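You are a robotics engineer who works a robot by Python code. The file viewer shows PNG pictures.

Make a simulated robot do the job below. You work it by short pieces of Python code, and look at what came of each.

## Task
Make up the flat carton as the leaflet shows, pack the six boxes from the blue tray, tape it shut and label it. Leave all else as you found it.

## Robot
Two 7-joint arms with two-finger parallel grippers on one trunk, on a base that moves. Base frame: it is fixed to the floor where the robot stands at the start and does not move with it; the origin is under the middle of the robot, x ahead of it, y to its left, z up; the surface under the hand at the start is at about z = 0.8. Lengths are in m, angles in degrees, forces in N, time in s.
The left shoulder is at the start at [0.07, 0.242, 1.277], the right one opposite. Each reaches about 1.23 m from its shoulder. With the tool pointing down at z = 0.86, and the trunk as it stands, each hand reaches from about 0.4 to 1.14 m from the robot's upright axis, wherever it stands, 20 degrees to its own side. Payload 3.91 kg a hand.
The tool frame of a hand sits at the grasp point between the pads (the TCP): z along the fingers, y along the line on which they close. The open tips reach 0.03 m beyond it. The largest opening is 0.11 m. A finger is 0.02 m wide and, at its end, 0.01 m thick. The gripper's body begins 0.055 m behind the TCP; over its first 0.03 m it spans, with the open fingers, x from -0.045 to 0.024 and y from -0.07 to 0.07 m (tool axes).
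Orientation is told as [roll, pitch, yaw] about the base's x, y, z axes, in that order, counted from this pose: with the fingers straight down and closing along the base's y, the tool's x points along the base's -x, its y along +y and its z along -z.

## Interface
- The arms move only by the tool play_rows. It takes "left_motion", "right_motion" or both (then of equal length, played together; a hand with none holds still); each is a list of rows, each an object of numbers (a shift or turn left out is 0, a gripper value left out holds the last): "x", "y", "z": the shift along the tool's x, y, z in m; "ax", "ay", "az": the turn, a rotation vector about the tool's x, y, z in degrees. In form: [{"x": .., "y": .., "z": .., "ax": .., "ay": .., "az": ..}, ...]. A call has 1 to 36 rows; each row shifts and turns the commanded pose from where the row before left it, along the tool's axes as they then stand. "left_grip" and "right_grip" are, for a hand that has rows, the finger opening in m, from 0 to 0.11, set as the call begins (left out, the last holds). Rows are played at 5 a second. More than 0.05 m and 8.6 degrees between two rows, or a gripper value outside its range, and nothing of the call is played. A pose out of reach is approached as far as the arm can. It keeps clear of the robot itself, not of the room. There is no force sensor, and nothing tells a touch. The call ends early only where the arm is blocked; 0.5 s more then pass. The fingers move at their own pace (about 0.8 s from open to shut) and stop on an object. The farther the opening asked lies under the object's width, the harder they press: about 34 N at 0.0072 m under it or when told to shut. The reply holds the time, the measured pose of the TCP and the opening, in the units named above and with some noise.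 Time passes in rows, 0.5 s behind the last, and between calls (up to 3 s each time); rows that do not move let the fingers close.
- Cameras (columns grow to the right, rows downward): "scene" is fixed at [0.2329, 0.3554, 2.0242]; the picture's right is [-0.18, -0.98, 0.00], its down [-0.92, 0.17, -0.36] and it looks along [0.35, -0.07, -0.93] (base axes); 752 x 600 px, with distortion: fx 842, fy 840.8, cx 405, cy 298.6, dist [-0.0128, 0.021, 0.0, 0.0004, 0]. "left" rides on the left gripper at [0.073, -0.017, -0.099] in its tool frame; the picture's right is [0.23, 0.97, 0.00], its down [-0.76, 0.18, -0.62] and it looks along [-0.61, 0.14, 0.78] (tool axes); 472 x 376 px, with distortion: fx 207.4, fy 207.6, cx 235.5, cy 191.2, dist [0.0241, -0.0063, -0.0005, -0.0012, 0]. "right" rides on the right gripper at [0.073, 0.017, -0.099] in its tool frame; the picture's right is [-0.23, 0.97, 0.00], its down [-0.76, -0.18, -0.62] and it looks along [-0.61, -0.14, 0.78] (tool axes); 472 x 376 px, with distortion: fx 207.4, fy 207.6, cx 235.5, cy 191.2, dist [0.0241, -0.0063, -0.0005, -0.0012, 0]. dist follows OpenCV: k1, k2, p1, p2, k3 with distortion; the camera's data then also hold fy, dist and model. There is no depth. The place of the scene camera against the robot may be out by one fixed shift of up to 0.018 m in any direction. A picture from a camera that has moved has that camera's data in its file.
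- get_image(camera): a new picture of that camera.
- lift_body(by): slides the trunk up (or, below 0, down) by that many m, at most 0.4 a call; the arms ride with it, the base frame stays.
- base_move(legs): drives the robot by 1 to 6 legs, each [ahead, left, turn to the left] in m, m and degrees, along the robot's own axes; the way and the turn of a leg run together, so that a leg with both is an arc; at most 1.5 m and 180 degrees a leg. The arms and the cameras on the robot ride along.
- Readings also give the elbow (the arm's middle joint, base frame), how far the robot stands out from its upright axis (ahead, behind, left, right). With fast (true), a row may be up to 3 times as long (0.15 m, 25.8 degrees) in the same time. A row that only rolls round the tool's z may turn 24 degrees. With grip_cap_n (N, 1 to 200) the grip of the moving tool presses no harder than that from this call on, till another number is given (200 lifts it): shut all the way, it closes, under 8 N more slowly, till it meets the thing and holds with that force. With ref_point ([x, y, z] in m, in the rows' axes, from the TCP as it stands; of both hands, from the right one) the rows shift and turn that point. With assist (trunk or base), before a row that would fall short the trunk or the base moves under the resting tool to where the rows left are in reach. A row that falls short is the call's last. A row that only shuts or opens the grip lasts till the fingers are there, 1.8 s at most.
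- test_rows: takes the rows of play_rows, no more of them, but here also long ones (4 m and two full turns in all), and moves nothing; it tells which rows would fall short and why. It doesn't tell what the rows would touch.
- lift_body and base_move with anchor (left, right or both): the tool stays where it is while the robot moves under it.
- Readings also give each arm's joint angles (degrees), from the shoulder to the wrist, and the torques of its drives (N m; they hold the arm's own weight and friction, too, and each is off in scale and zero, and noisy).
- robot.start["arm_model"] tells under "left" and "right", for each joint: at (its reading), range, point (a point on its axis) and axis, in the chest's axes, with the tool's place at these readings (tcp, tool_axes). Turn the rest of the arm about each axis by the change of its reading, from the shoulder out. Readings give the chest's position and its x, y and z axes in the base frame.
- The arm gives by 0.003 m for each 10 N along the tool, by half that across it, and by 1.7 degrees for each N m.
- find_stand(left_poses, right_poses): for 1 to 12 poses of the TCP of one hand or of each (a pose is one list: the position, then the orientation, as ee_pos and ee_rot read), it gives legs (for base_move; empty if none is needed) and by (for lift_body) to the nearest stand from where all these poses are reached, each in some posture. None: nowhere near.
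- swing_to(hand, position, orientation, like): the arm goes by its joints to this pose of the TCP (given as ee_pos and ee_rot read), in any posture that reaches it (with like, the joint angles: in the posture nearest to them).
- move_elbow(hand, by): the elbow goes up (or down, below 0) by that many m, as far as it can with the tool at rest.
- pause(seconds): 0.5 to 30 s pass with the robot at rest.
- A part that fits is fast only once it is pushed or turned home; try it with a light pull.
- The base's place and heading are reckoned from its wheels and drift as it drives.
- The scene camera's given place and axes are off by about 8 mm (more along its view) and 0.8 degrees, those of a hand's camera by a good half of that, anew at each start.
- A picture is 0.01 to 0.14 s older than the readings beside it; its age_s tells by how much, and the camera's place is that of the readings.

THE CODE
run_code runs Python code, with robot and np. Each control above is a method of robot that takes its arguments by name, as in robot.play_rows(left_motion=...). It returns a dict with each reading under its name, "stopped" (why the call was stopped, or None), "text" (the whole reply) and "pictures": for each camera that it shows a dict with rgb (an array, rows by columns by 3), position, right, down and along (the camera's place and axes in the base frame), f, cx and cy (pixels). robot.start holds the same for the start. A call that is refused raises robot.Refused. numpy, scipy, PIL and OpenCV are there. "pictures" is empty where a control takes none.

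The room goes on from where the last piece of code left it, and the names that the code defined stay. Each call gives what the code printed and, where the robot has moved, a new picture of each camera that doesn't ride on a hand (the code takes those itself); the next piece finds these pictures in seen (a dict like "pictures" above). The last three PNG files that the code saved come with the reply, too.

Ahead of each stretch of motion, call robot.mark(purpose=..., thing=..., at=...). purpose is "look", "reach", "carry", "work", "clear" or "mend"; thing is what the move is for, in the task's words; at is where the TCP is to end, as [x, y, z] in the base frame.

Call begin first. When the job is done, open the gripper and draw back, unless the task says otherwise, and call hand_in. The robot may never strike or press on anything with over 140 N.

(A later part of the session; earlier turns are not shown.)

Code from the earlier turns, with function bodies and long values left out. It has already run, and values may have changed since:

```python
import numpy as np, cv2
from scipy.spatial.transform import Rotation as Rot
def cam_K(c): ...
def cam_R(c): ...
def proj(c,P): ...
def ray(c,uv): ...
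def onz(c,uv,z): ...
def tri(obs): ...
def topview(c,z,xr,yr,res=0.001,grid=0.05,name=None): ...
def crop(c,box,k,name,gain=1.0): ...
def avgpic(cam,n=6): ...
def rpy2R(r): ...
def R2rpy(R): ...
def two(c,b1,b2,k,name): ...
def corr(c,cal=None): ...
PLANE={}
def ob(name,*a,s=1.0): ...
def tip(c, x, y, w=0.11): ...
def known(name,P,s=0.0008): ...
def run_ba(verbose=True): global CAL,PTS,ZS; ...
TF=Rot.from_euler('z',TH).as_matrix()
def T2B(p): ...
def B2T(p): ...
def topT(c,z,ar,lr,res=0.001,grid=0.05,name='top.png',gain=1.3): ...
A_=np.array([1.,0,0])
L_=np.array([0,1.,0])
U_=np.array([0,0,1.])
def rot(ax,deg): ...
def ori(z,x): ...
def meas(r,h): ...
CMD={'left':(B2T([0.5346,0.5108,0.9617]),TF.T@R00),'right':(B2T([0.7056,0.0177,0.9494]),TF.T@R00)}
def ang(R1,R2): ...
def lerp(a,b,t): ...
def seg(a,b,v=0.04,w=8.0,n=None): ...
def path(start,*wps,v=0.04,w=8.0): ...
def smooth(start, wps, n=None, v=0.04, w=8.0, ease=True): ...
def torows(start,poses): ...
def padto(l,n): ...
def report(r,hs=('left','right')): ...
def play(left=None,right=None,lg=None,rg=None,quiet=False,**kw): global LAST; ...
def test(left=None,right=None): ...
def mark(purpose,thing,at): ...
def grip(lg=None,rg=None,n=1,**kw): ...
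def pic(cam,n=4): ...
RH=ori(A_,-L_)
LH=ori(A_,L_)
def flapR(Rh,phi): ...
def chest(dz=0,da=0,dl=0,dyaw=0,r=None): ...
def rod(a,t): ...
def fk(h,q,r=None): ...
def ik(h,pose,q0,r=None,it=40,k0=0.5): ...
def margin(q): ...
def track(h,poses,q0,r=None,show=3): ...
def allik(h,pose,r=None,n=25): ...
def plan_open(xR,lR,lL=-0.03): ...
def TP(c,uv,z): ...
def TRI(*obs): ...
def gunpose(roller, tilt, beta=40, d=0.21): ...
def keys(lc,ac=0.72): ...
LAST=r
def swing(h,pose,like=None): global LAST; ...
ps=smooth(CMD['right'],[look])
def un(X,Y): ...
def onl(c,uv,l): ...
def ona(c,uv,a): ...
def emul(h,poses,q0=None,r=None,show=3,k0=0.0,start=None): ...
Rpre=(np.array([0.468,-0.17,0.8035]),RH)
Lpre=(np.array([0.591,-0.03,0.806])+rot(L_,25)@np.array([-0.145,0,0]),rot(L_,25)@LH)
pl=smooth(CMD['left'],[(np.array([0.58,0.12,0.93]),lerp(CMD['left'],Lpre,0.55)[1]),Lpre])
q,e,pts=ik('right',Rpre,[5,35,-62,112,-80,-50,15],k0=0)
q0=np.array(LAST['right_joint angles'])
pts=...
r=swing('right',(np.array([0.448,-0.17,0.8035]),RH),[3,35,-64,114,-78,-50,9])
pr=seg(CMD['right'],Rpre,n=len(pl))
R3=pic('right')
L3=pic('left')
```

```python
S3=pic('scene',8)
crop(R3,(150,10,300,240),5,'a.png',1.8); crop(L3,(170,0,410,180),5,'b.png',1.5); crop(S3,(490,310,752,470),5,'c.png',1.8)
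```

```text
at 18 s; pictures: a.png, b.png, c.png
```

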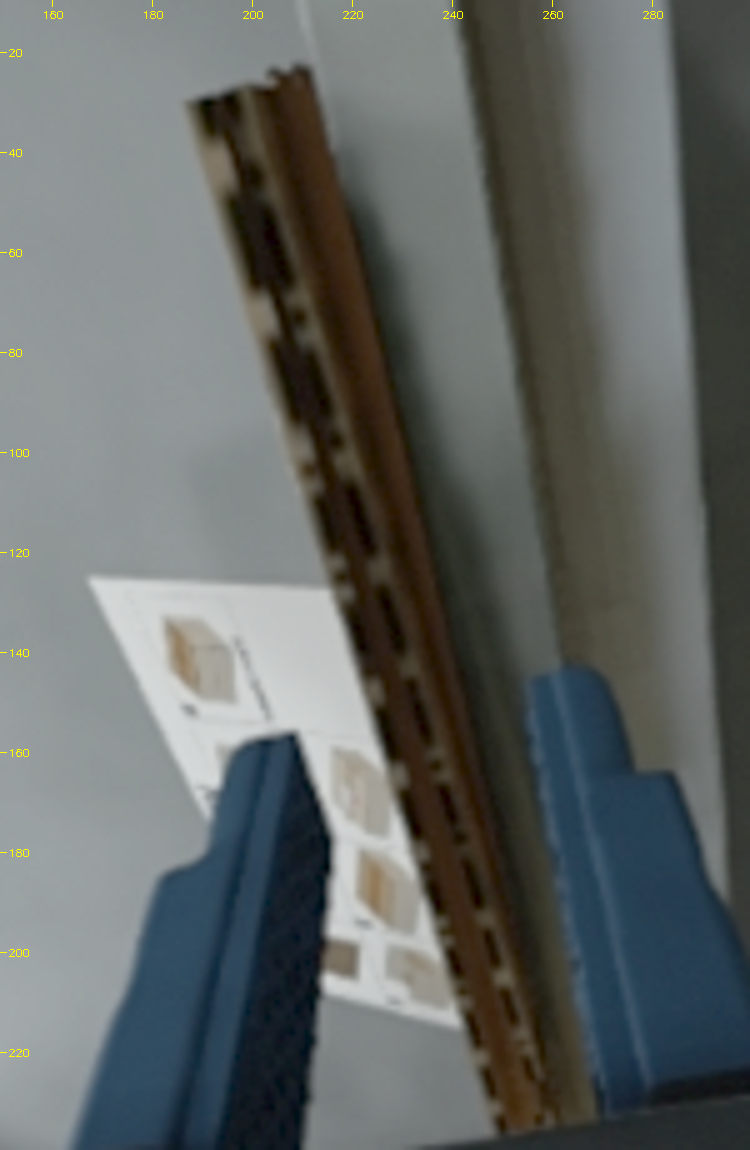

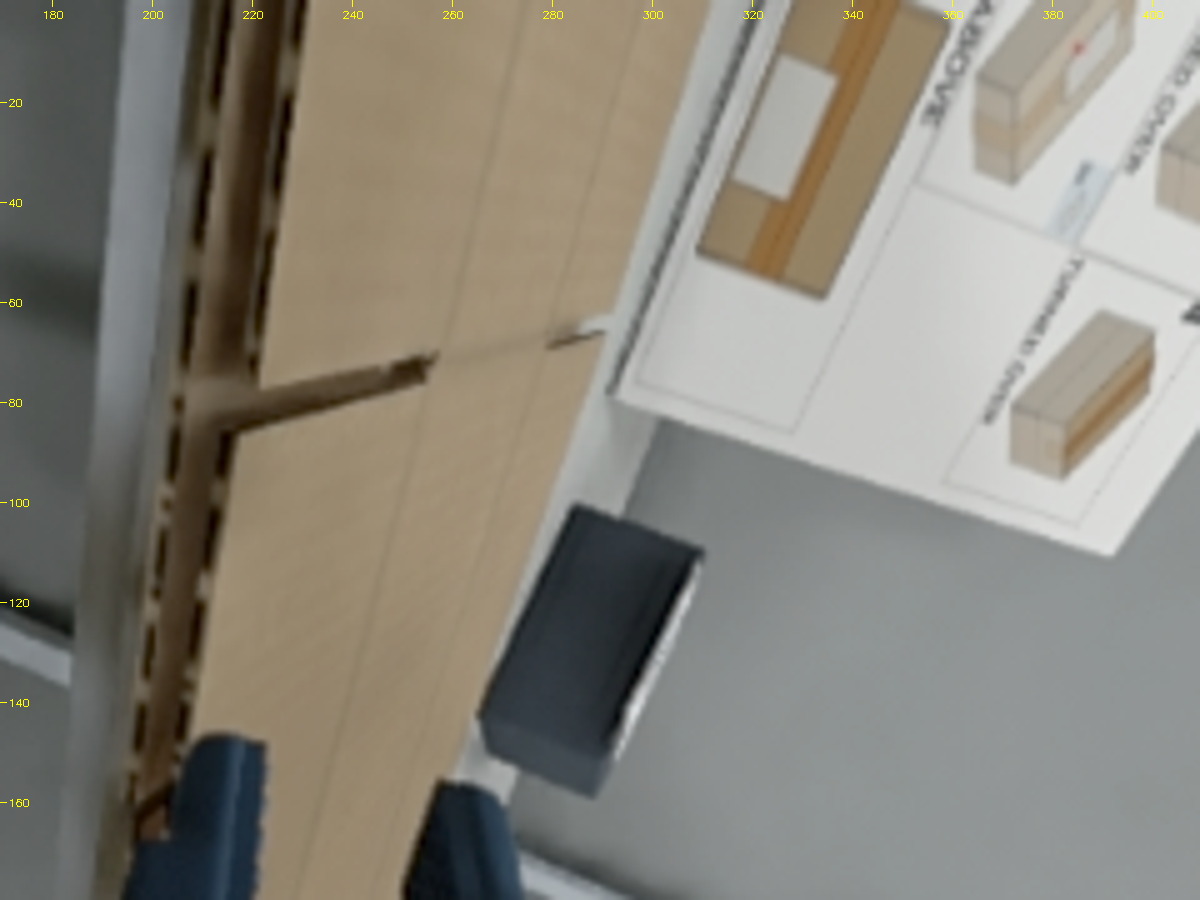

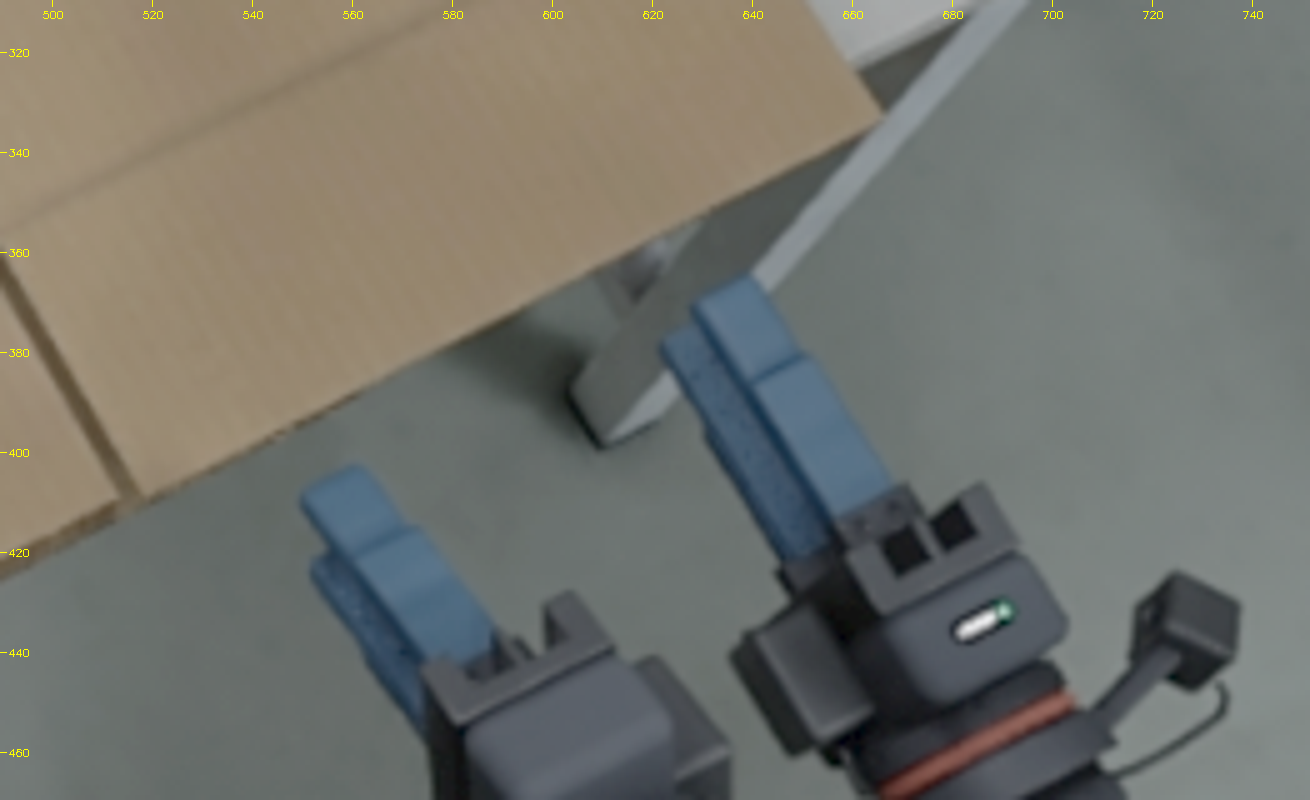

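```python
ob('nr',(S3,(666.5,332.5)),(R3,(186.3,30)))
ob('nsR',(S3,(518,409.5)),(L3,(217,86))); ob('nsL',(S3,(513,409)),(L3,(221.5,77)))
ob('leaf_tr',(S3,(375,5)),(L3,(392.5,110.5)),(R3,(167,125))); ob('leaf_br',(S3,(412,187)),(L3,(292.5,79)))
ob('Bn',(S3,(484,355.5)),(L3,(257,70.3))); ob('c_sloti',(L3,(279,68.5)))
PLANE.clear()
def toolpose(c):
    # tool pose (base) from a hand picture's nominal camera pose
    M=np.array([[0.2269,0.9739,0],[-0.7625,0.1777,-0.6220],[-0.6058,0.1411,0.7830]]) if c['cam']=='left' else np.array([[-0.2269,0.9739,0],[-0.7625,-0.1777,-0.6220],[-0.6058,-0.1411,0.7830]])
    R=cam_R(c).T@M; t=np.array([0.073,-0.017 if c['cam']=='left' else 0.017,-0.099]); return c['position']-R@t,R
for c,h in ((R3,'right'),(L3,'left')):
    p,R=toolpose(c); print(p.round(4),LAST[h+'_ee_pos'],ang(R,rpy2R(LAST[h+'_ee_rot'])))
p,R=toolpose(R3)
print(proj(corr(R3),[p+R@np.array(v) for v in ((.0095,-.015,.03),(-.0095,-.015,.03),(.0095,.015,.03))]).round(1))
print(proj(corr(S3),[p+R@np.array(v) for v in ((-.0095,.015,.03),(-.0095,-.015,.03),(.0095,-.023,.03))]).round(1))
known('R3a',p+R@np.array([-.0095,.015,.03])); ob('R3a',(S3,(621.8,378)))
run_ba()
for n in ('nr','nsR','nsL','Bn','c_sloti','c_fl','c_nlp','c_nrp','c_frp','leaf_tr','leaf_br','g1','g2'): print(n,B2T(PTS[n]).round(4))
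an=B2T(PTS['nr'])[0]
print('R cam edge',ona(R3,[(186.3,30),(199,27),(217,127),(223.5,127),(248,235),(251,235)],an-0.001).round(4))
print('R cam lower',ona(R3,[(204,24),(226,127),(231,127),(256,234),(260,234)],an+0.002).round(4))
print('L cam',ona(L3,[(217,86),(212.5,86),(207,86),(203,86),(197,165),(208.5,140),(199.5,140),(196,140)],an-0.004).round(4))
```

```text
[ 0.4997 -0.0324  0.8021] [0.4961, -0.0325, 0.8035] 0.15879145325683455
[0.4471 0.1016 0.869 ] [0.4461, 0.1024, 0.8685] 0.1544823192546192
[[209.2 156.1]
 [217.2 178.8]
 [253.2 146.8]]
[[622.2 375.1]
 [627.  369.4]
 [639.5 362.2]]
scene [-5.4  2.8 25.4] [-0.23  0.37  0.47]
left [-0.7 -2.7  0.2] [ 0.03 -0.06 -0.1 ]
right [-0.2 -2.3  3.9] [-0.   -0.4  -0.06]
{} []
res R3a scene [ 0.1 -1.8]
nr [ 0.5242 -0.248   0.8117]
nsR [0.5197 0.0065 0.8142]
nsL [0.5234 0.0128 0.8148]
Bn [0.6135 0.0123 0.8121]
c_sloti [0.709  0.0118 0.8124]
c_fl [0.7997 0.1876 0.7982]
c_nlp [0.6107 0.1896 0.8005]
c_nrp [ 0.6146 -0.2527  0.8036]
c_frp [ 0.707  -0.2381  0.8349]
leaf_tr [ 1.0678 -0.0375  1.0624]
leaf_br [ 0.9165 -0.021   0.8033]
g1 [0.6308 0.2806 0.8407]
g2 [0.5972 0.3563 0.8502]
R cam edge [[ 0.5232 -0.2479  0.8115]
 [ 0.5232 -0.2476  0.8042]
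 [ 0.5232 -0.1913  0.8104]
 [ 0.5232 -0.1903  0.8058]
 [ 0.5232 -0.0676  0.8113]
 [ 0.5232 -0.0668  0.8081]]
R cam lower [[ 0.5262 -0.2483  0.8014]
 [ 0.5262 -0.1887  0.8044]
 [ 0.5262 -0.1879  0.8008]
 [ 0.5262 -0.0635  0.8028]
 [ 0.5262 -0.0625  0.7985]]
L cam [[ 0.5202  0.0063  0.8139]
 [ 0.5202  0.0051  0.8101]
 [ 0.5202  0.0036  0.8053]
 [ 0.5202  0.0025  0.8018]
 [ 0.5202 -0.0704  0.806 ]
 [ 0.5202 -0.0393  0.8141]
 [ 0.5202 -0.0431  0.805 ]
 [ 0.5202 -0.0446  0.8014]]
at 18 s; pictures: none, as the robot has not moved
```

```python
for cam in ('right','left'):
    for i in range(5):
        c=robot.get_image(camera=cam)['pictures'][cam]; c['cam']=cam
        p,R=toolpose(c); print(cam,((B2T(p)-CMD[cam][0])*1000).round(1),np.degrees(Rot.from_matrix(TF.T@R@CMD[cam][1].T).as_rotvec()).round(2),c['age_s'])
```

```text
right [ 2.2 -2.3 -1.4] [0.13 0.13 0.05] 0.02
right [ 2.2 -2.3 -1.4] [0.13 0.13 0.05] 0.02
right [ 2.2 -2.3 -1.4] [0.13 0.13 0.05] 0.02
right [ 2.2 -2.3 -1.4] [0.13 0.13 0.05] 0.02
right [ 2.2 -2.3 -1.4] [0.13 0.13 0.05] 0.02
left [-2.   1.1  1.7] [-0.31 -0.06 -0.14] 0.027
left [-2.   1.1  1.7] [-0.31 -0.06 -0.14] 0.027
left [-2.   1.1  1.7] [-0.31 -0.06 -0.14] 0.027
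left [-2.   1.1  1.7] [-0.31 -0.06 -0.14] 0.027
left [-2.   1.1  1.7] [-0.31 -0.06 -0.14] 0.027
at 18 s; pictures: none, as the robot has not moved
```

```python
print('table edge R',ona(R3,[(209.5,10),(217,45)],0.546).round(4))
def plan2(lR=-0.17,lL=-0.03,c1=(0.73,-0.10,0.945)):
    ac=0.591
    def onflap(l,r,phi,Rh,z=0.806): return (np.array([ac,l,z])+rot(L_,phi)@np.array([-r,0,0]),rot(L_,phi)@Rh)
    pr=path(CMD['right'],(np.array([0.51,lR,0.806]),RH),onflap(lR,0.1,25,RH))
    pl=path(CMD['left'],onflap(lL,0.088,25,LH),onflap(lL,0.088,55,LH))
    n=max(len(pl),len(pr)); pl=padto(pl,n); pr=padto(pr,n)
    D=np.array([0,-0.07,0.803])
    for th in list(range(10,111,10))+[100,90]:
        Q=rot(A_,-th); f=max(0,1-th/70)
        p,R=onflap(lR,0.088,20*f,RH); pr.append((D+Q@(p-D),Q@R))
        p,R=onflap(lL,0.088,55*f,LH); pl.append((p+Q@np.array([0,-0.18,0])+np.array([0,0.18,0]),R))
    c0=np.array([0.641,0.06,0.893]); c1=np.array(c1); a,b=pl[-1],pr[-1]
    for t in np.linspace(0,1,16)[1:]:
        s=1-(1-t)**2.5; u=max(0,(t-0.15)/0.85)
        Q=rot(L_,90*u); c=c0+(c1-c0)*np.array([s,s,t])+U_*0.06*np.sin(np.pi*t)
        pl.append((c+Q@(a[0]-c0),Q@a[1])); pr.append((c+Q@(b[0]-c0),Q@b[1]))
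    return pl,pr
pl,pr=plan2()
for dz in (0,0.11):
    print('dz',dz); emul('left',pl,r=chest(dz)); emul('right',pr,r=chest(dz))
```

```text
table edge R [[ 0.546  -0.2543  0.7981]
 [ 0.546  -0.2366  0.7985]]
dz 0
0 [  22.   39.  -81.  129.  -38. -100.    2.] err 0.000 m 15 elb [0.38 0.47 0.95]
3 [ 24.  41. -73. 130. -16. -97.  -1.] err 0.000 m 14 elb [0.4  0.47 0.97]
6 [  26.   41.  -69.  133.   -4. -101.   -4.] err 0.000 m 11 elb [0.42 0.47 0.98]
9 [  26.   46.  -78.  139.  -32. -103.   -2.] err 0.000 m 5 elb [0.41 0.51 1.  ]
12 [  24.   55.  -85.  138.  -61. -100.    5.] err 0.000 m 6 elb [0.39 0.58 1.05]
15 [ 22.  68. -86. 141. -61. -97.  15.] err 0.000 m 3 elb [0.36 0.65 1.14]
18 [ 23.  64. -85. 141. -61. -98.  11.] err 0.000 m 3 elb [0.37 0.63 1.11]
21 [ 30.  57. -78. 143. -45. -99.   0.] err 0.007 m 1 elb [0.42 0.58 1.08]
24 [  41.   51.  -63.  143.   -4. -103.   -9.] err 0.003 m 1 elb [0.49 0.52 1.1 ]
27 [  48.   46.  -52.  132.   28. -106.  -15.] err 0.000 m 9 elb [0.53 0.47 1.11]
30 [  51.   41.  -47.  117.   48. -108.  -21.] err 0.000 m 7 elb [0.56 0.43 1.11]
33 [  52.   36.  -45.   99.   62. -112.  -28.] err 0.000 m 3 elb [0.57 0.39 1.1 ]
max elbow l 0.67 min margin 1
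0 [  6.  35. -66. 113. -76. -51.   8.] err 0.000 m 31 elb [-0.02 -0.54  0.9 ]
3 [  8.  35. -64. 119. -52. -52. -10.] err 0.000 m 25 elb [-0.01 -0.55  0.9 ]
6 [ 12.  34. -67. 122. -44. -60. -25.] err 0.000 m 22 elb [ 0.02 -0.55  0.9 ]
9 [ 16.  33. -74. 121. -57. -67. -47.] err 0.000 m 23 elb [ 0.06 -0.55  0.9 ]
12 [ 22.  32. -82. 121. -63. -67. -72.] err 0.000 m 23 elb [ 0.1  -0.55  0.92]
15 [  26.   27.  -88.  119.  -62.  -72. -103.] err 0.000 m 25 elb [ 0.15 -0.52  0.91]
18 [ 25.  29. -86. 120. -62. -71. -93.] err 0.000 m 24 elb [ 0.13 -0.53  0.91]
21 [ 30.  35. -81. 126. -46. -69. -98.] err 0.000 m 18 elb [ 0.15 -0.59  0.96]
24 [  42.   37.  -72.  133.   -6.  -78. -113.] err 0.000 m 11 elb [ 0.21 -0.63  1.03]
27 [  52.   35.  -65.  127.   28.  -88. -121.] err 0.000 m 17 elb [ 0.28 -0.63  1.09]
30 [  59.   30.  -62.  114.   51.  -98. -127.] err 0.000 m 17 elb [ 0.33 -0.6   1.12]
33 [  62.   22.  -62.   96.   65. -108. -133.] err 0.000 m 7 elb [ 0.39 -0.55  1.14]
max elbow l -0.51 min margin 7
dz 0.11
0 [ 19.  38. -84. 116. -41. -93.  11.] err 0.000 m 22 elb [0.36 0.46 1.04]
3 [ 22.  39. -78. 118. -20. -88.   6.] err 0.000 m 26 elb [0.38 0.46 1.06]
6 [ 24.  41. -75. 123.  -9. -91.   2.] err 0.000 m 21 elb [0.4  0.47 1.08]
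9 [ 22.  45. -81. 128. -37. -96.   6.] err 0.000 m 16 elb [0.39 0.51 1.09]
12 [ 20.  52. -87. 126. -64. -98.  14.] err 0.000 m 17 elb [0.37 0.56 1.13]
15 [ 18.  63. -87. 129. -65. -96.  22.] err 0.000 m 15 elb [0.35 0.63 1.2 ]
18 [ 19.  59. -87. 129. -65. -97.  19.] err 0.000 m 15 elb [0.35 0.61 1.18]
21 [ 25.  55. -82. 133. -52. -95.   8.] err 0.000 m 11 elb [0.39 0.57 1.16]
24 [ 35.  52. -70. 137. -14. -95.  -3.] err 0.000 m 7 elb [0.45 0.53 1.18]
27 [ 43.  48. -60. 129.  19. -96. -11.] err 0.000 m 15 elb [0.5  0.49 1.2 ]
30 [ 47.  43. -55. 114.  43. -98. -19.] err 0.000 m 17 elb [0.54 0.45 1.2 ]
33 [  49.   38.  -53.   96.   60. -101.  -29.] err 0.000 m 14 elb [0.56 0.41 1.2 ]
max elbow l 0.65 min margin 7
0 [  6.  31. -68.  99. -88. -51.  23.] err 0.000 m 45 elb [-0.02 -0.51  0.99]
3 [  5.  32. -64. 106. -64. -46.   2.] err 0.000 m 38 elb [-0.02 -0.52  0.99]
6 [  7.  32. -65. 110. -54. -52. -16.] err 0.000 m 34 elb [-0.01 -0.52  0.99]
9 [ 10.  30. -72. 109. -67. -60. -37.] err 0.000 m 35 elb [ 0.02 -0.51  0.99]
12 [ 15.  30. -78. 108. -74. -60. -61.] err 0.000 m 36 elb [ 0.05 -0.52  1.  ]
15 [ 17.  25. -82. 107. -73. -64. -94.] err 0.000 m 37 elb [ 0.08 -0.49  0.99]
18 [ 16.  27. -81. 108. -73. -63. -83.] err 0.000 m 36 elb [ 0.07 -0.5   0.99]
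21 [ 20.  33. -76. 116. -57. -60. -91.] err 0.000 m 28 elb [ 0.09 -0.56  1.03]
24 [  31.   36.  -71.  125.  -16.  -68. -112.] err 0.000 m 19 elb [ 0.15 -0.6   1.08]
27 [  43.   35.  -66.  122.   18.  -80. -123.] err 0.000 m 22 elb [ 0.23 -0.61  1.14]
30 [  50.   29.  -63.  111.   42.  -92. -130.] err 0.000 m 23 elb [ 0.3  -0.59  1.17]
33 [  55.   22.  -63.   93.   58. -102. -137.] err 0.000 m 13 elb [ 0.36 -0.54  1.19]
max elbow l -0.47 min margin 13
at 18 s; pictures: none, as the robot has not moved
```

```python
mark('reach','flat carton',[0.51,-0.17,0.8055])
r=robot.lift_body(by=0.10,anchor='both'); LAST=r; report(r); assert not r['stopped']
play(None,seg(CMD['right'],(np.array([0.507,-0.17,0.8055]),RH),v=0.02))
R4=pic('right',2); crop(R4,(150,10,330,260),4,'a.png',1.8)
p,R=toolpose(R4); print(B2T(p).round(4))
```

```text
left p [ 0.4559 -0.0285  0.8678] err mm [-3.7  1.5  0.5] rot err [-0.4 -0.1 -0. ] w 0.0225 q [17.9, 37.7, -85.2, 120.8, -43.4, -97.1, 9.4] tq [14.19, 10.54, 6.0, 15.51, -1.31, -0.85, -0.18] elb [0.36 0.46 1.03]
right p [ 0.4666 -0.1709  0.8032] err mm [-1.4 -0.9 -0.3] rot err [ 0.2  0.1 -0. ] w 0.03 q [4.2, 33.2, -68.8, 102.0, -87.8, -52.6, 22.1] tq [10.3, 6.2, 3.19, 17.42, -0.73, -0.06, 0.24] elb [-0.03 -0.52  0.99]
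t 19.9 stopped None chest [0.0057, 0.0002, 1.4568]
right p [ 0.5069 -0.1704  0.8031] err mm [-0.1 -0.4 -2.4] rot err [ 0.   0.2 -0.1] w 0.03 q [6.4, 31.1, -67.6, 99.7, -86.1, -50.5, 21.6] tq [13.33, 4.89, 3.63, 16.31, -0.76, -0.12, 0.21] elb [-0.01 -0.51  0.98]
t 20.8 stopped None chest [0.0082, 0.0006, 1.4578]
[ 0.5083 -0.17    0.8036]
at 21 s; pictures: scene, a.png
```

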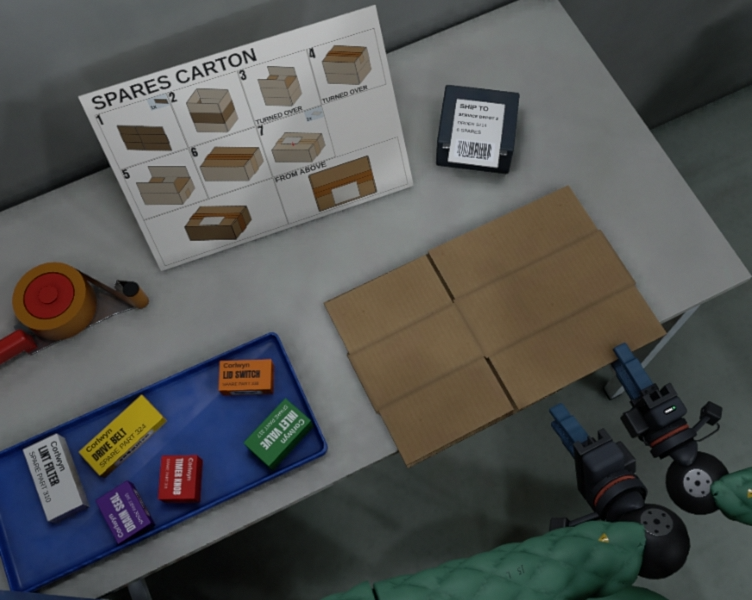

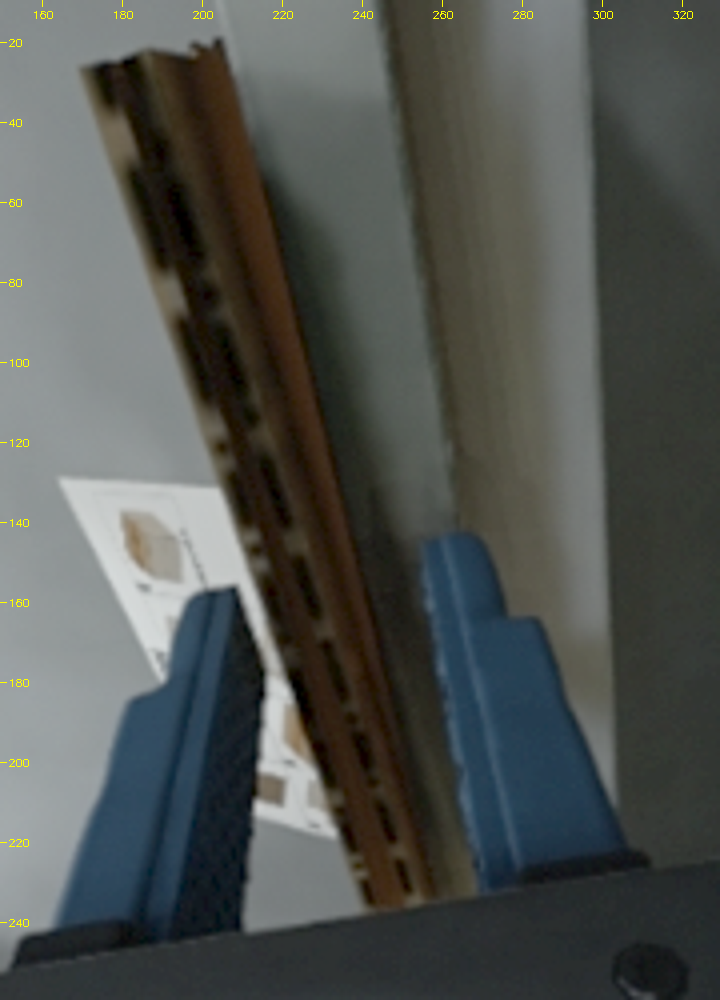

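```python
CMD['right']=(np.array([0.5078,-0.1702,0.8033]),RH)
g0=(np.array([0.5115,-0.17,0.805]),RH)
play(None,[g0]*5,None,0.0)
mark('work','flat carton: lift the right flaps',[0.501,-0.17,0.848])
piv=np.array([0.615,0,0.8045]); ps=[]
for t in np.linspace(0,1,9)[1:]:
    Q=rot(L_,25*t**1.3); sh=np.array([-0.02*min(1,t*1.5),0,0])
    ps.append((piv+sh+Q@(g0[0]-piv),Q@RH))
play(None,ps)
L5=pic('left',2); R5=pic('right',2); crop(L5,(100,0,400,260),3,'a.png',1.5); crop(R5,(100,0,400,260),3,'b.png',1.8)
```

```text
right p [ 0.51   -0.1699  0.8073] err mm [-1.5  0.1  2.3] rot err [-0.1  0.3 -0.1] w 0.0086 q [6.5, 31.1, -67.4, 99.9, -85.5, -50.2, 21.0] tq [13.11, 4.27, 3.25, 16.67, -0.94, 0.12, 0.54] elb [-0.01 -0.51  0.98]
t 21.8 stopped None chest [0.0061, -0.0003, 1.4564]
right p [ 0.5006 -0.1714  0.8521] err mm [-0.8 -1.4  3.4] rot err [ 0.3 -0.9  0.1] w 0.0102 q [8.4, 34.9, -65.7, 114.9, -41.4, -52.6, -13.6] tq [13.19, 6.34, 3.7, 16.33, -0.44, 0.17, 0.3] elb [-0.   -0.55  1.  ]
t 23.9 stopped None chest [0.0063, -0.0006, 1.4564]
at 24 s; pictures: scene, a.png, b.png
```

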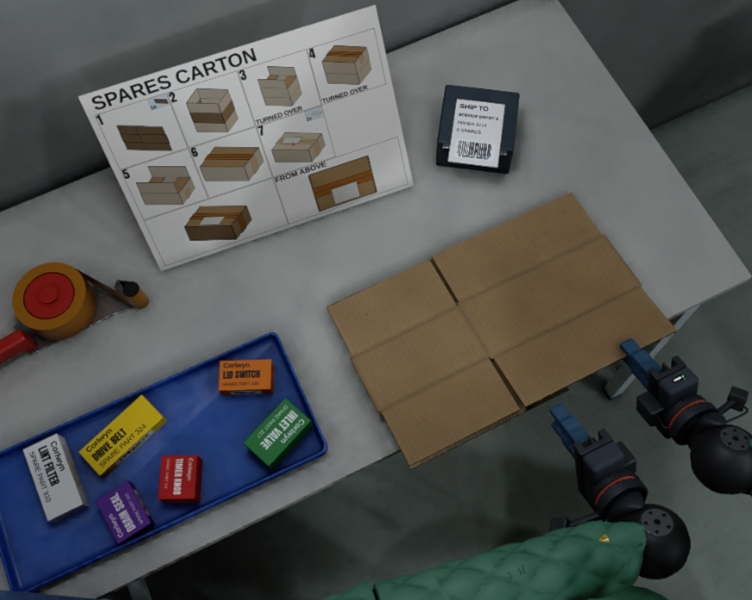

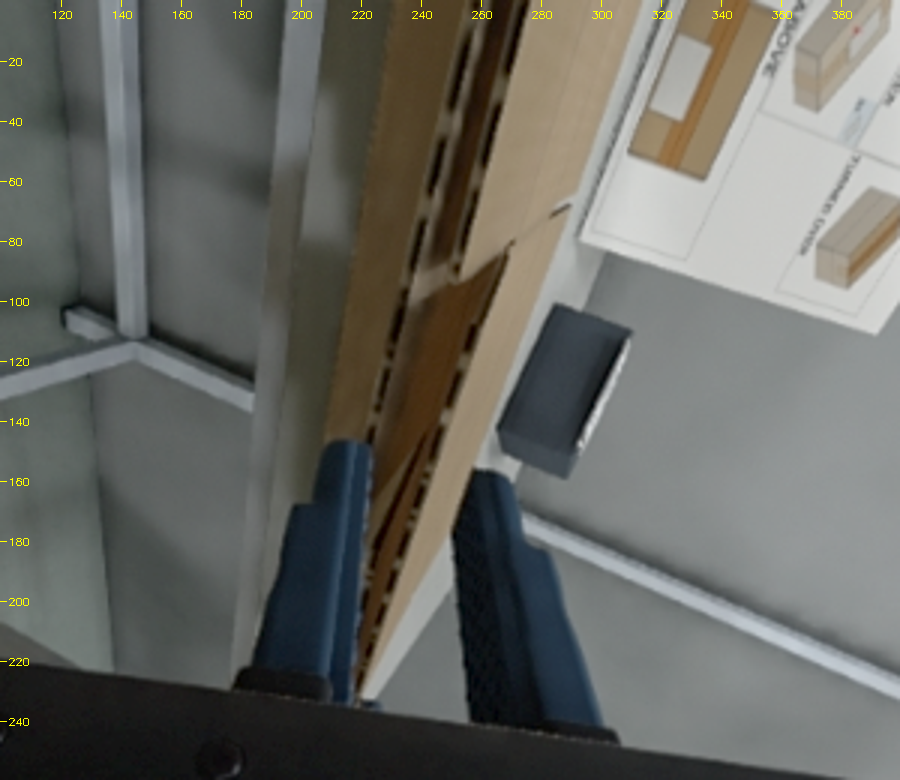

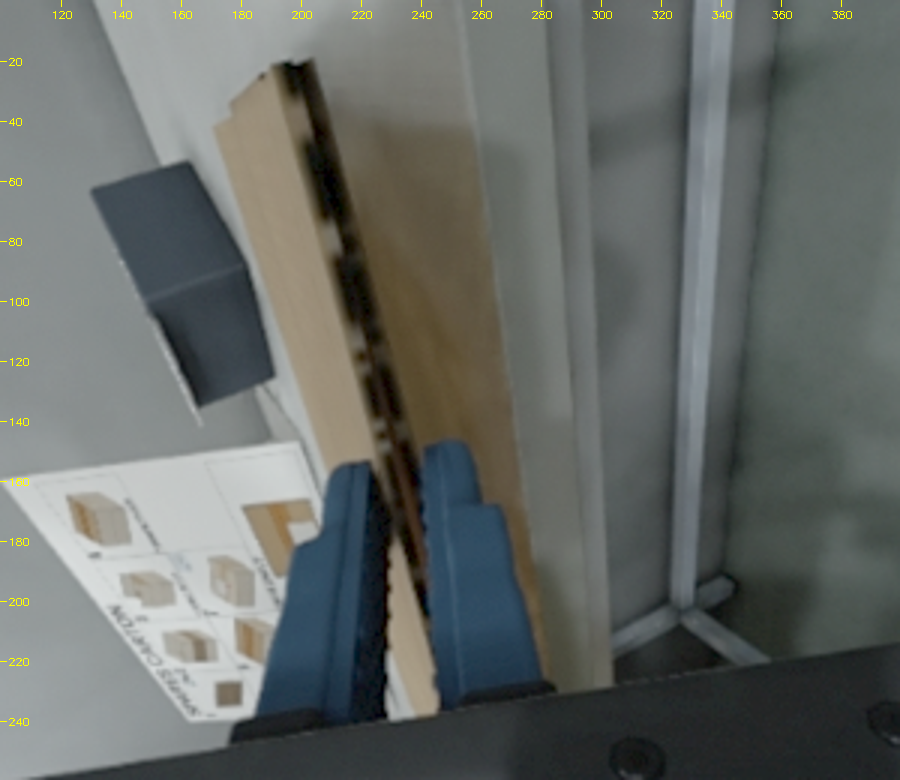

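```python
S5=pic('scene',8); crop(S5,(470,270,700,440),5,'c.png',1.6); crop(L5,(200,50,310,240),6,'a.png',1.8); crop(R5,(160,0,290,240),5,'b.png',1.8)
```

```text
at 24 s; pictures: c.png, a.png, b.png
```

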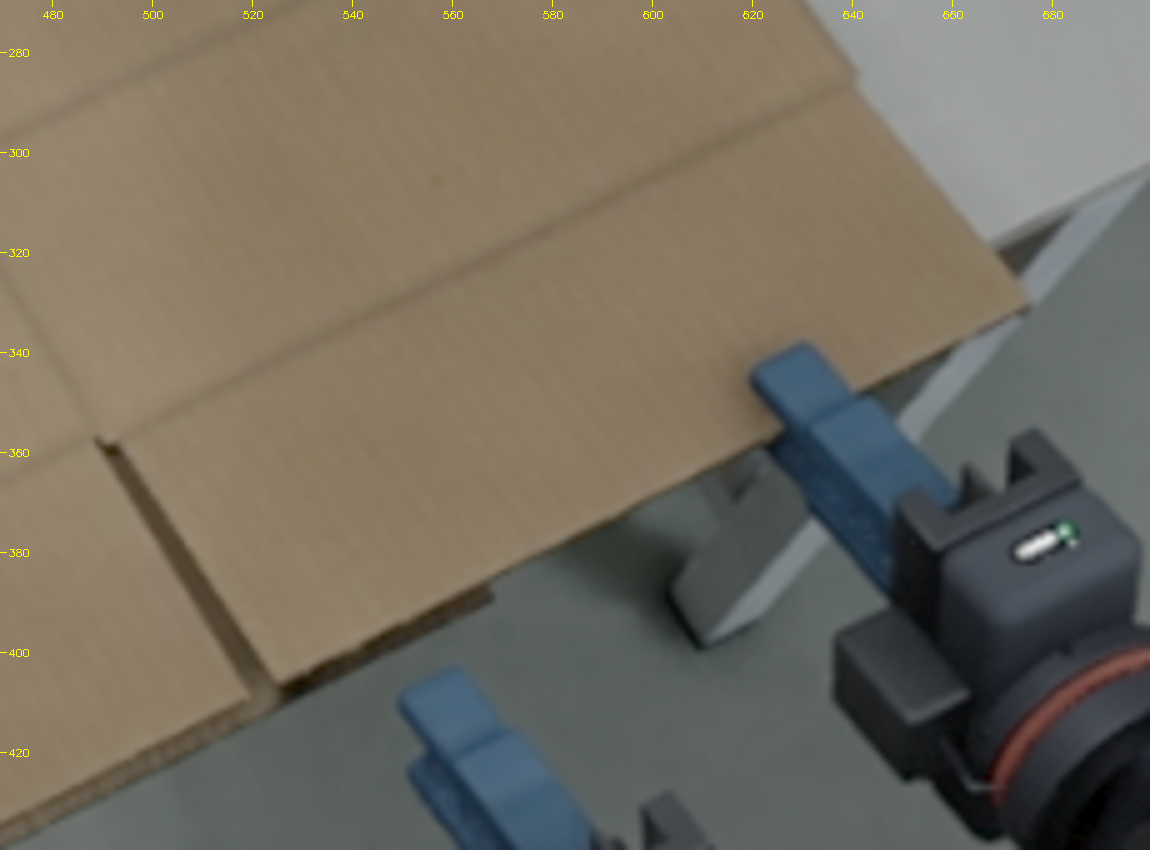

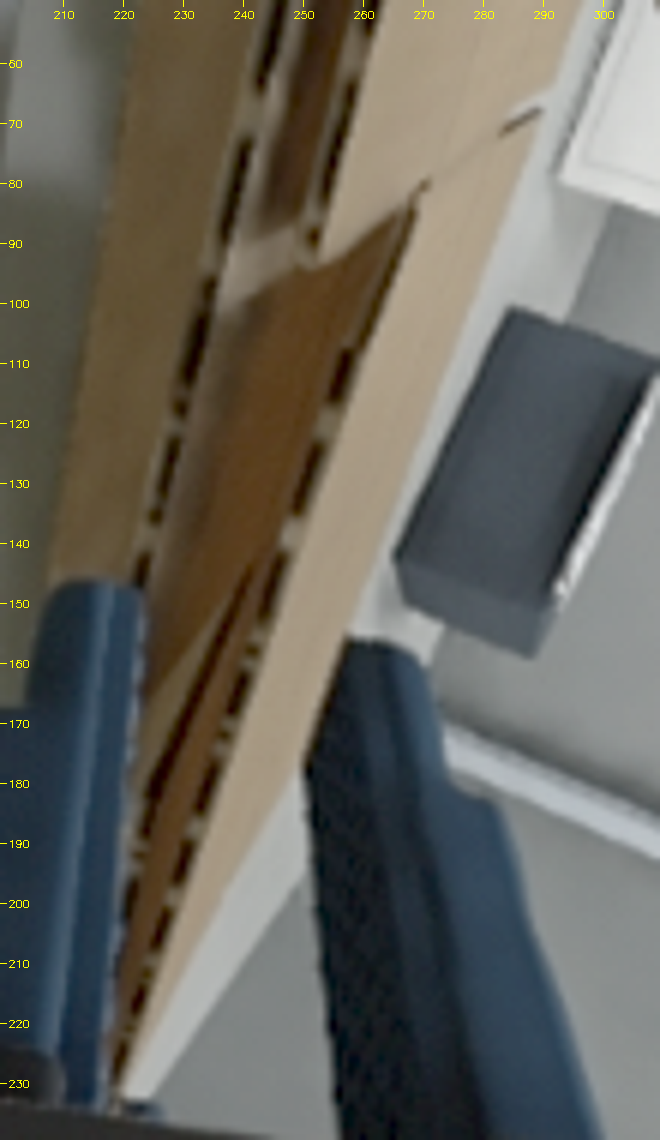

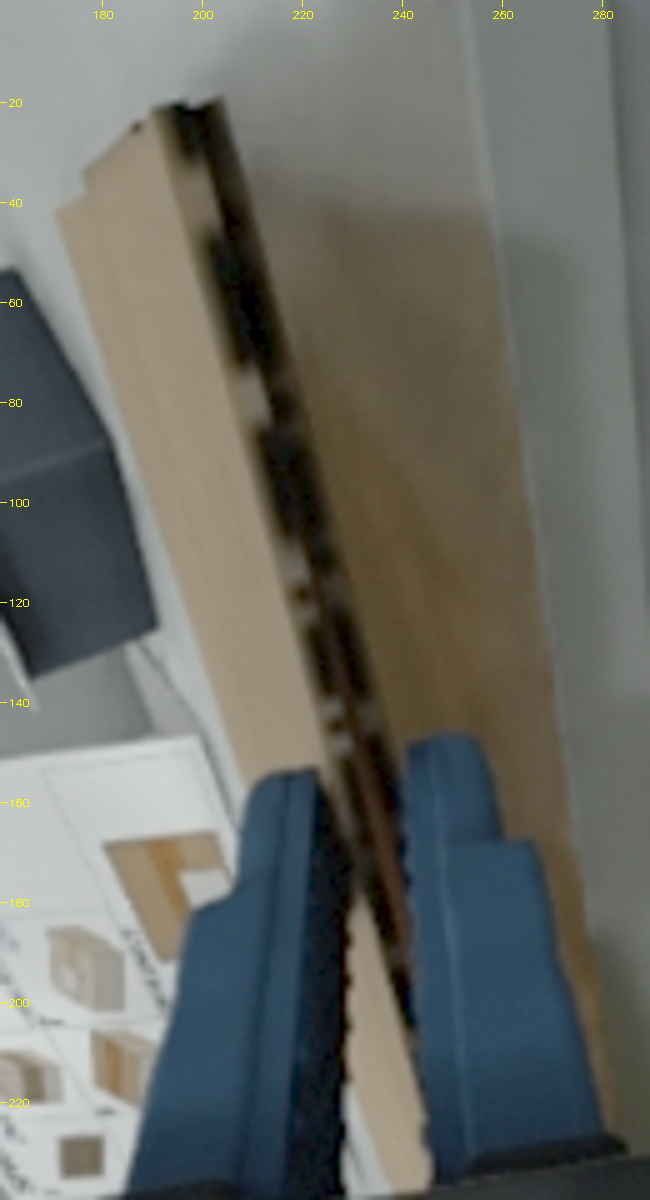

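```python
print('BC left top',TRI((S5,(524.5,405.5)),(L5,(268,85))))
print('AB right top',TRI((S5,(519,408.5)),(L5,(253,92.5))))
print('B crease',TRI((S5,(488.5,356.5)),(L5,(271,80))))
print('B far crease',TRI((S5,(457,305)),(L5,(283,71.5))))
print('BC right top',TRI((S5,(675.5,330.5)),(R5,(189.5,21.5))))
print('far right',TRI((S5,(571.5,193)),(R5,(170.5,42))))
print('AD edge',ona(L5,[(237,94),(234,94),(226.5,140),(223,140)],0.507).round(4))
print('BC edge',ona(L5,[(268,85),(264,85),(250,138),(246.5,138)],0.509).round(4))
print(B2T(toolpose(L5)[0]),B2T(toolpose(R5)[0]))
```

```text
BC left top (array([0.51479553, 0.01302855, 0.85514936]), [array([-4.9,  2. ]), array([-1.6, 11.8])])
AB right top (array([0.51556927, 0.01228025, 0.8446826 ]), [array([-0.1,  0. ]), array([-0. ,  0.2])])
B crease (array([0.60440754, 0.01068489, 0.83236757]), [array([ 0.4, -0.2]), array([ 0.1, -0.7])])
B far crease (array([0.69874074, 0.01164627, 0.82183137]), [array([ 0.6, -0.3]), array([ 0.1, -0.9])])
BC right top (array([ 0.5156564 , -0.2477043 ,  0.84536572]), [array([ 0.4, -0.3]), array([1.2, 1.7])])
far right (array([ 0.79158561, -0.24329689,  0.80744081]), [array([ 0.2, -0.2]), array([0.2, 0.3])])
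AD edge [[ 0.507   0.0099  0.8364]
 [ 0.507   0.0092  0.8342]
 [ 0.507  -0.0253  0.8361]
 [ 0.507  -0.0265  0.8332]]
BC edge [[ 0.509   0.0212  0.8553]
 [ 0.509   0.0204  0.8527]
 [ 0.509  -0.0169  0.8538]
 [ 0.509  -0.018   0.8511]]
[ 0.45727526 -0.028424    0.86885161] [ 0.50193511 -0.17129908  0.85158431]
at 24 s; pictures: none, as the robot has not moved
```

```python
print('AD corner',TP(S5,[(568,389),(520,412.5)],0.835).round(4),'BC corner',TP(S5,[(524.5,405.5),(560,388.5)],0.853).round(4))
CMD['left']=(np.array([0.4568,-0.0284,0.8685]),CMD['left'][1])
RLp=rot(L_,16)@LH
def padpose(a,z,w=0.026,l=-0.03,R=None):
    R=RLp if R is None else R
    return (np.array([a,l,z])-0.03*R[:,2]+w/2*R[:,1],R)
e0=padpose(0.506,0.8485); print(e0[0])
mark('reach','flat carton: upper long flap',padpose(0.55,0.83)[0])
play(seg(CMD['left'],e0,v=0.012),None,0.026)
L6=pic('left',2); crop(L6,(190,50,310,240),6,'a.png',1.8); print(B2T(toolpose(L6)[0]))
```

```text
AD corner [[ 0.5109 -0.0664  0.835 ]
 [ 0.5114  0.0114  0.835 ]] BC corner [[ 0.5146  0.0051  0.853 ]
 [ 0.5137 -0.0514  0.853 ]]
[ 0.48074543 -0.03        0.86926552]
left p [ 0.4807 -0.0287  0.8696] err mm [-0.   1.3  0.3] rot err [-0.1 -0.1 -0. ] w 0.0265 q [19.0, 37.3, -86.1, 117.0, -51.5, -97.0, 11.0] tq [14.47, 10.44, 5.72, 15.39, -1.33, -0.67, -0.22] elb [0.36 0.45 1.03]
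t 25.0 stopped None chest [0.0062, -0.0006, 1.4564]
[ 0.48029182 -0.03055184  0.86900762]
at 25 s; pictures: scene, a.png
```

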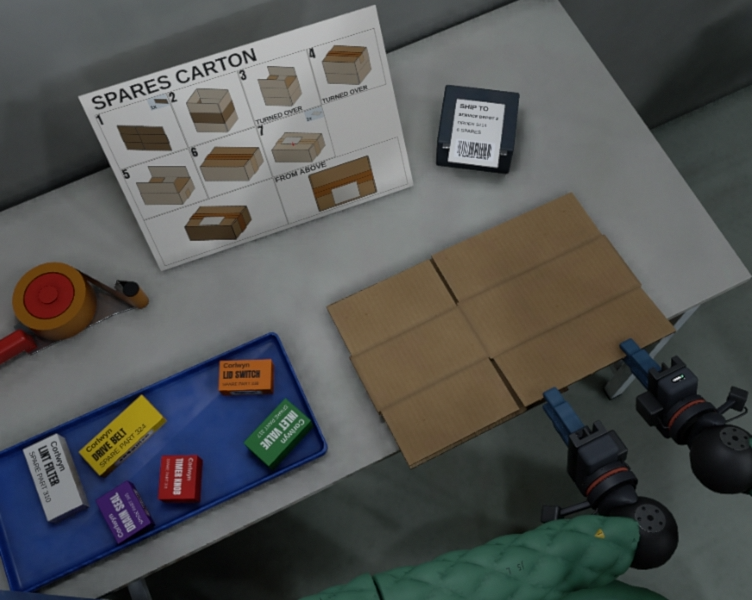

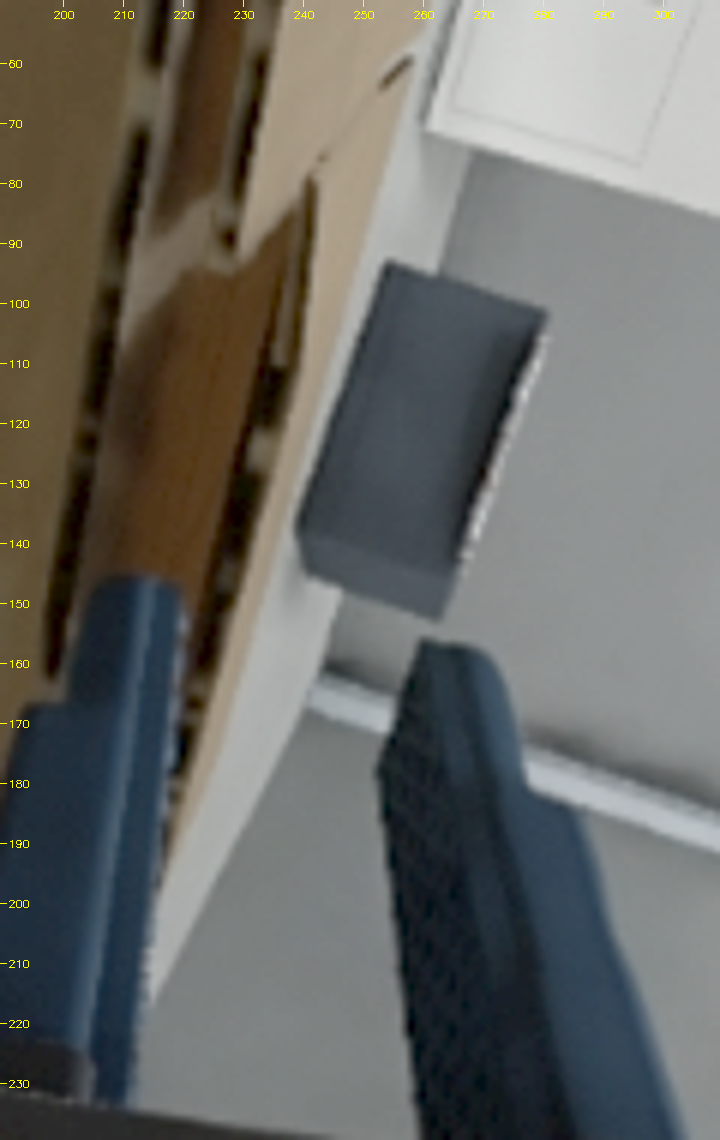

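```python
print('BC bottom',ona(L6,[(233,108),(224.5,140),(221,155)],0.5137).round(4))
print('BC top',ona(L6,[(239.5,110),(231,142),(224,167),(218,192)],0.5137).round(4))
print('AD top',ona(L6,[(209.5,108),(203.5,138),(200,158)],0.511).round(4))
print('finger',ona(L6,[(219.5,147.5),(205,148)],0.5055).round(4))
```

```text
BC bottom [[ 0.5137  0.0043  0.8487]
 [ 0.5137 -0.018   0.8477]
 [ 0.5137 -0.0301  0.8475]]
BC top [[ 0.5137  0.0044  0.8531]
 [ 0.5137 -0.0178  0.8525]
 [ 0.5137 -0.0389  0.8517]
 [ 0.5137 -0.0639  0.8516]]
AD top [[ 5.110e-01  5.000e-04  8.346e-01]
 [ 5.110e-01 -2.050e-02  8.335e-01]
 [ 5.110e-01 -3.690e-02  8.330e-01]]
finger [[ 0.5055 -0.0204  0.8473]
 [ 0.5055 -0.0245  0.8374]]
at 25 s; pictures: none, as the robot has not moved
```

```python
ps=[padpose(0.509,0.8455),padpose(0.516,0.8435),padpose(0.523,0.8415),padpose(0.531,0.835),padpose(0.542,0.830),padpose(0.553,0.8268)]
play(ps,None)
L7=pic('left',2); crop(L7,(150,20,330,240),4,'a.png',1.8); print(B2T(toolpose(L7)[0]))
R7=pic('right',2); crop(R7,(150,0,330,240),4,'b.png',1.8)
```

```text
left p [ 0.5276 -0.0273  0.8475] err mm [-0.1  2.7 -0.1] rot err [-0.2  0.1 -0.1] w 0.0263 q [21.0, 37.4, -84.6, 112.7, -48.7, -92.7, 13.3] tq [17.58, 12.63, 7.92, 13.03, -0.92, -0.94, -0.12] elb [0.38 0.45 1.04]
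t 26.5 stopped None chest [0.0076, 0.0002, 1.4571]
[ 0.52836732 -0.02805954  0.84720027]
at 27 s; pictures: scene, a.png, b.png
```

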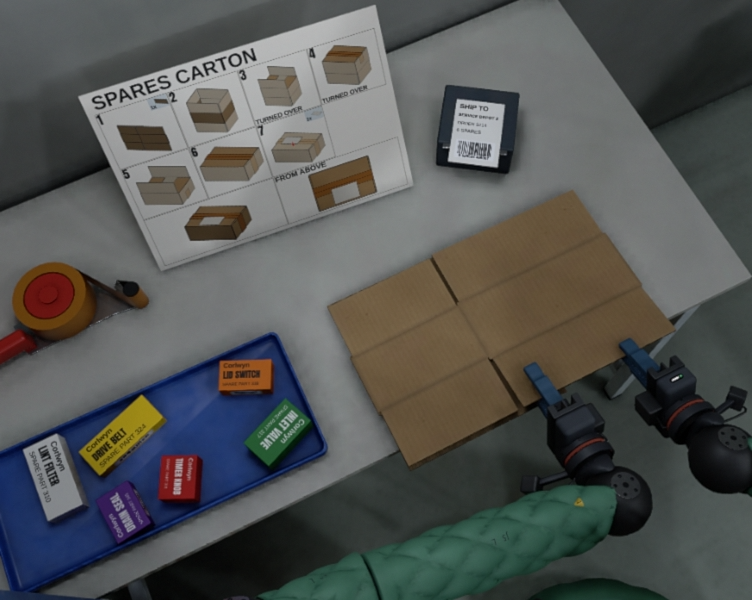

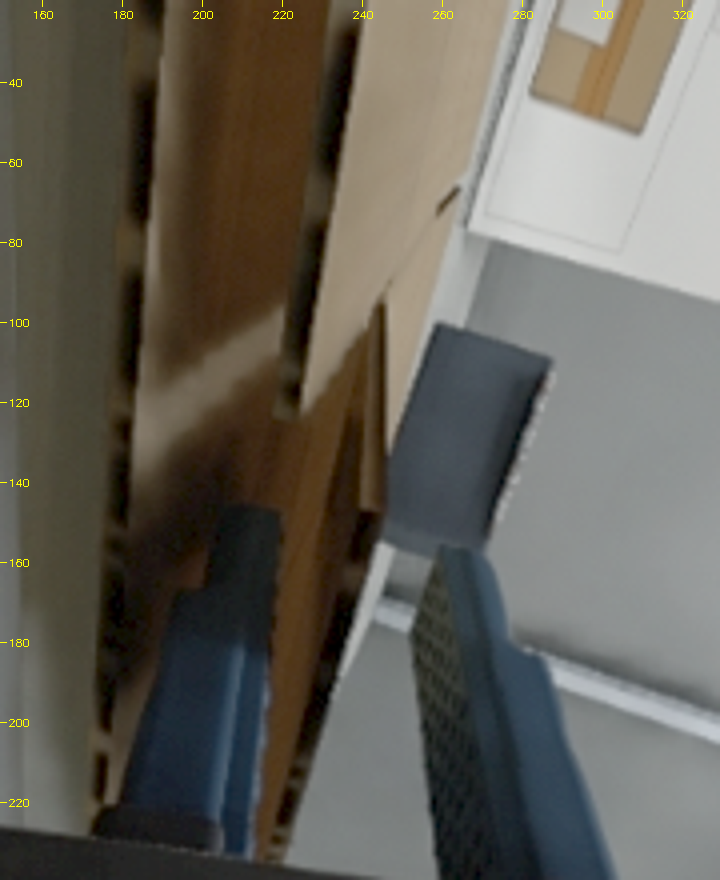

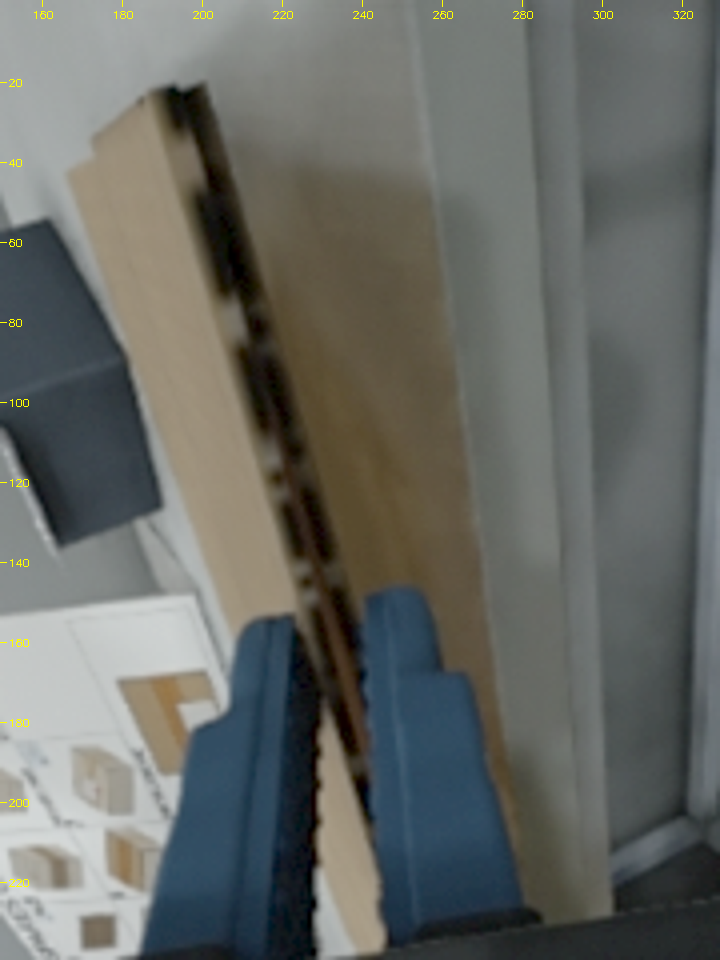

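```python
grip(lg=0.0)
mark('reach','flat carton: lower short flap',[0.48,-0.17,0.84])
CMD['right']=meas(LAST,'right')
p,R=CMD['right']
play(None,[(p,R),(p,R),(p-0.012*R[:,2],R),(p-0.024*R[:,2],R)],None,0.028)
report(LAST,['left'])
L8=pic('left',2); crop(L8,(150,20,330,240),4,'a.png',1.8); print(B2T(toolpose(L8)[0]))
R8=pic('right',2); crop(R8,(150,0,330,240),4,'b.png',1.8)
```

```text
left p [ 0.5286 -0.0279  0.8485] err mm [0.8 2.1 0.9] rot err [ 0.4 -0.8 -0.1] w 0.003 q [21.1, 37.4, -84.9, 112.3, -49.4, -92.8, 13.0] tq [18.24, 10.07, 7.93, 14.44, -1.48, -0.86, 0.33] elb [0.38 0.45 1.04]
t 27.3 stopped None chest [0.0075, 0.0001, 1.4571]
right p [ 0.4782 -0.1709  0.8619] err mm [-1.1 -0.1 -0.5] rot err [-0.2  0.7  0.1] w 0.0278 q [7.1, 36.1, -66.0, 117.8, -40.8, -54.6, -15.0] tq [12.49, 6.84, 5.22, 17.99, -0.7, 0.44, 0.25] elb [-0.02 -0.55  1.01]
t 29.2 stopped None chest [0.0074, -0.0001, 1.4571]
left p [ 0.5289 -0.0291  0.8478] err mm [1.2 0.9 0.2] rot err [-0.1 -0.6 -0.1] w 0.0028 q [21.0, 37.4, -84.7, 112.4, -49.2, -92.6, 13.5] tq [15.6, 10.36, 6.38, 14.12, -1.04, -0.91, -0.15] elb [0.38 0.45 1.04]
t 29.2 stopped None chest [0.0074, -0.0001, 1.4571]
[ 0.52864068 -0.02957865  0.84737744]
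at 29 s; pictures: scene, a.png, b.png
```

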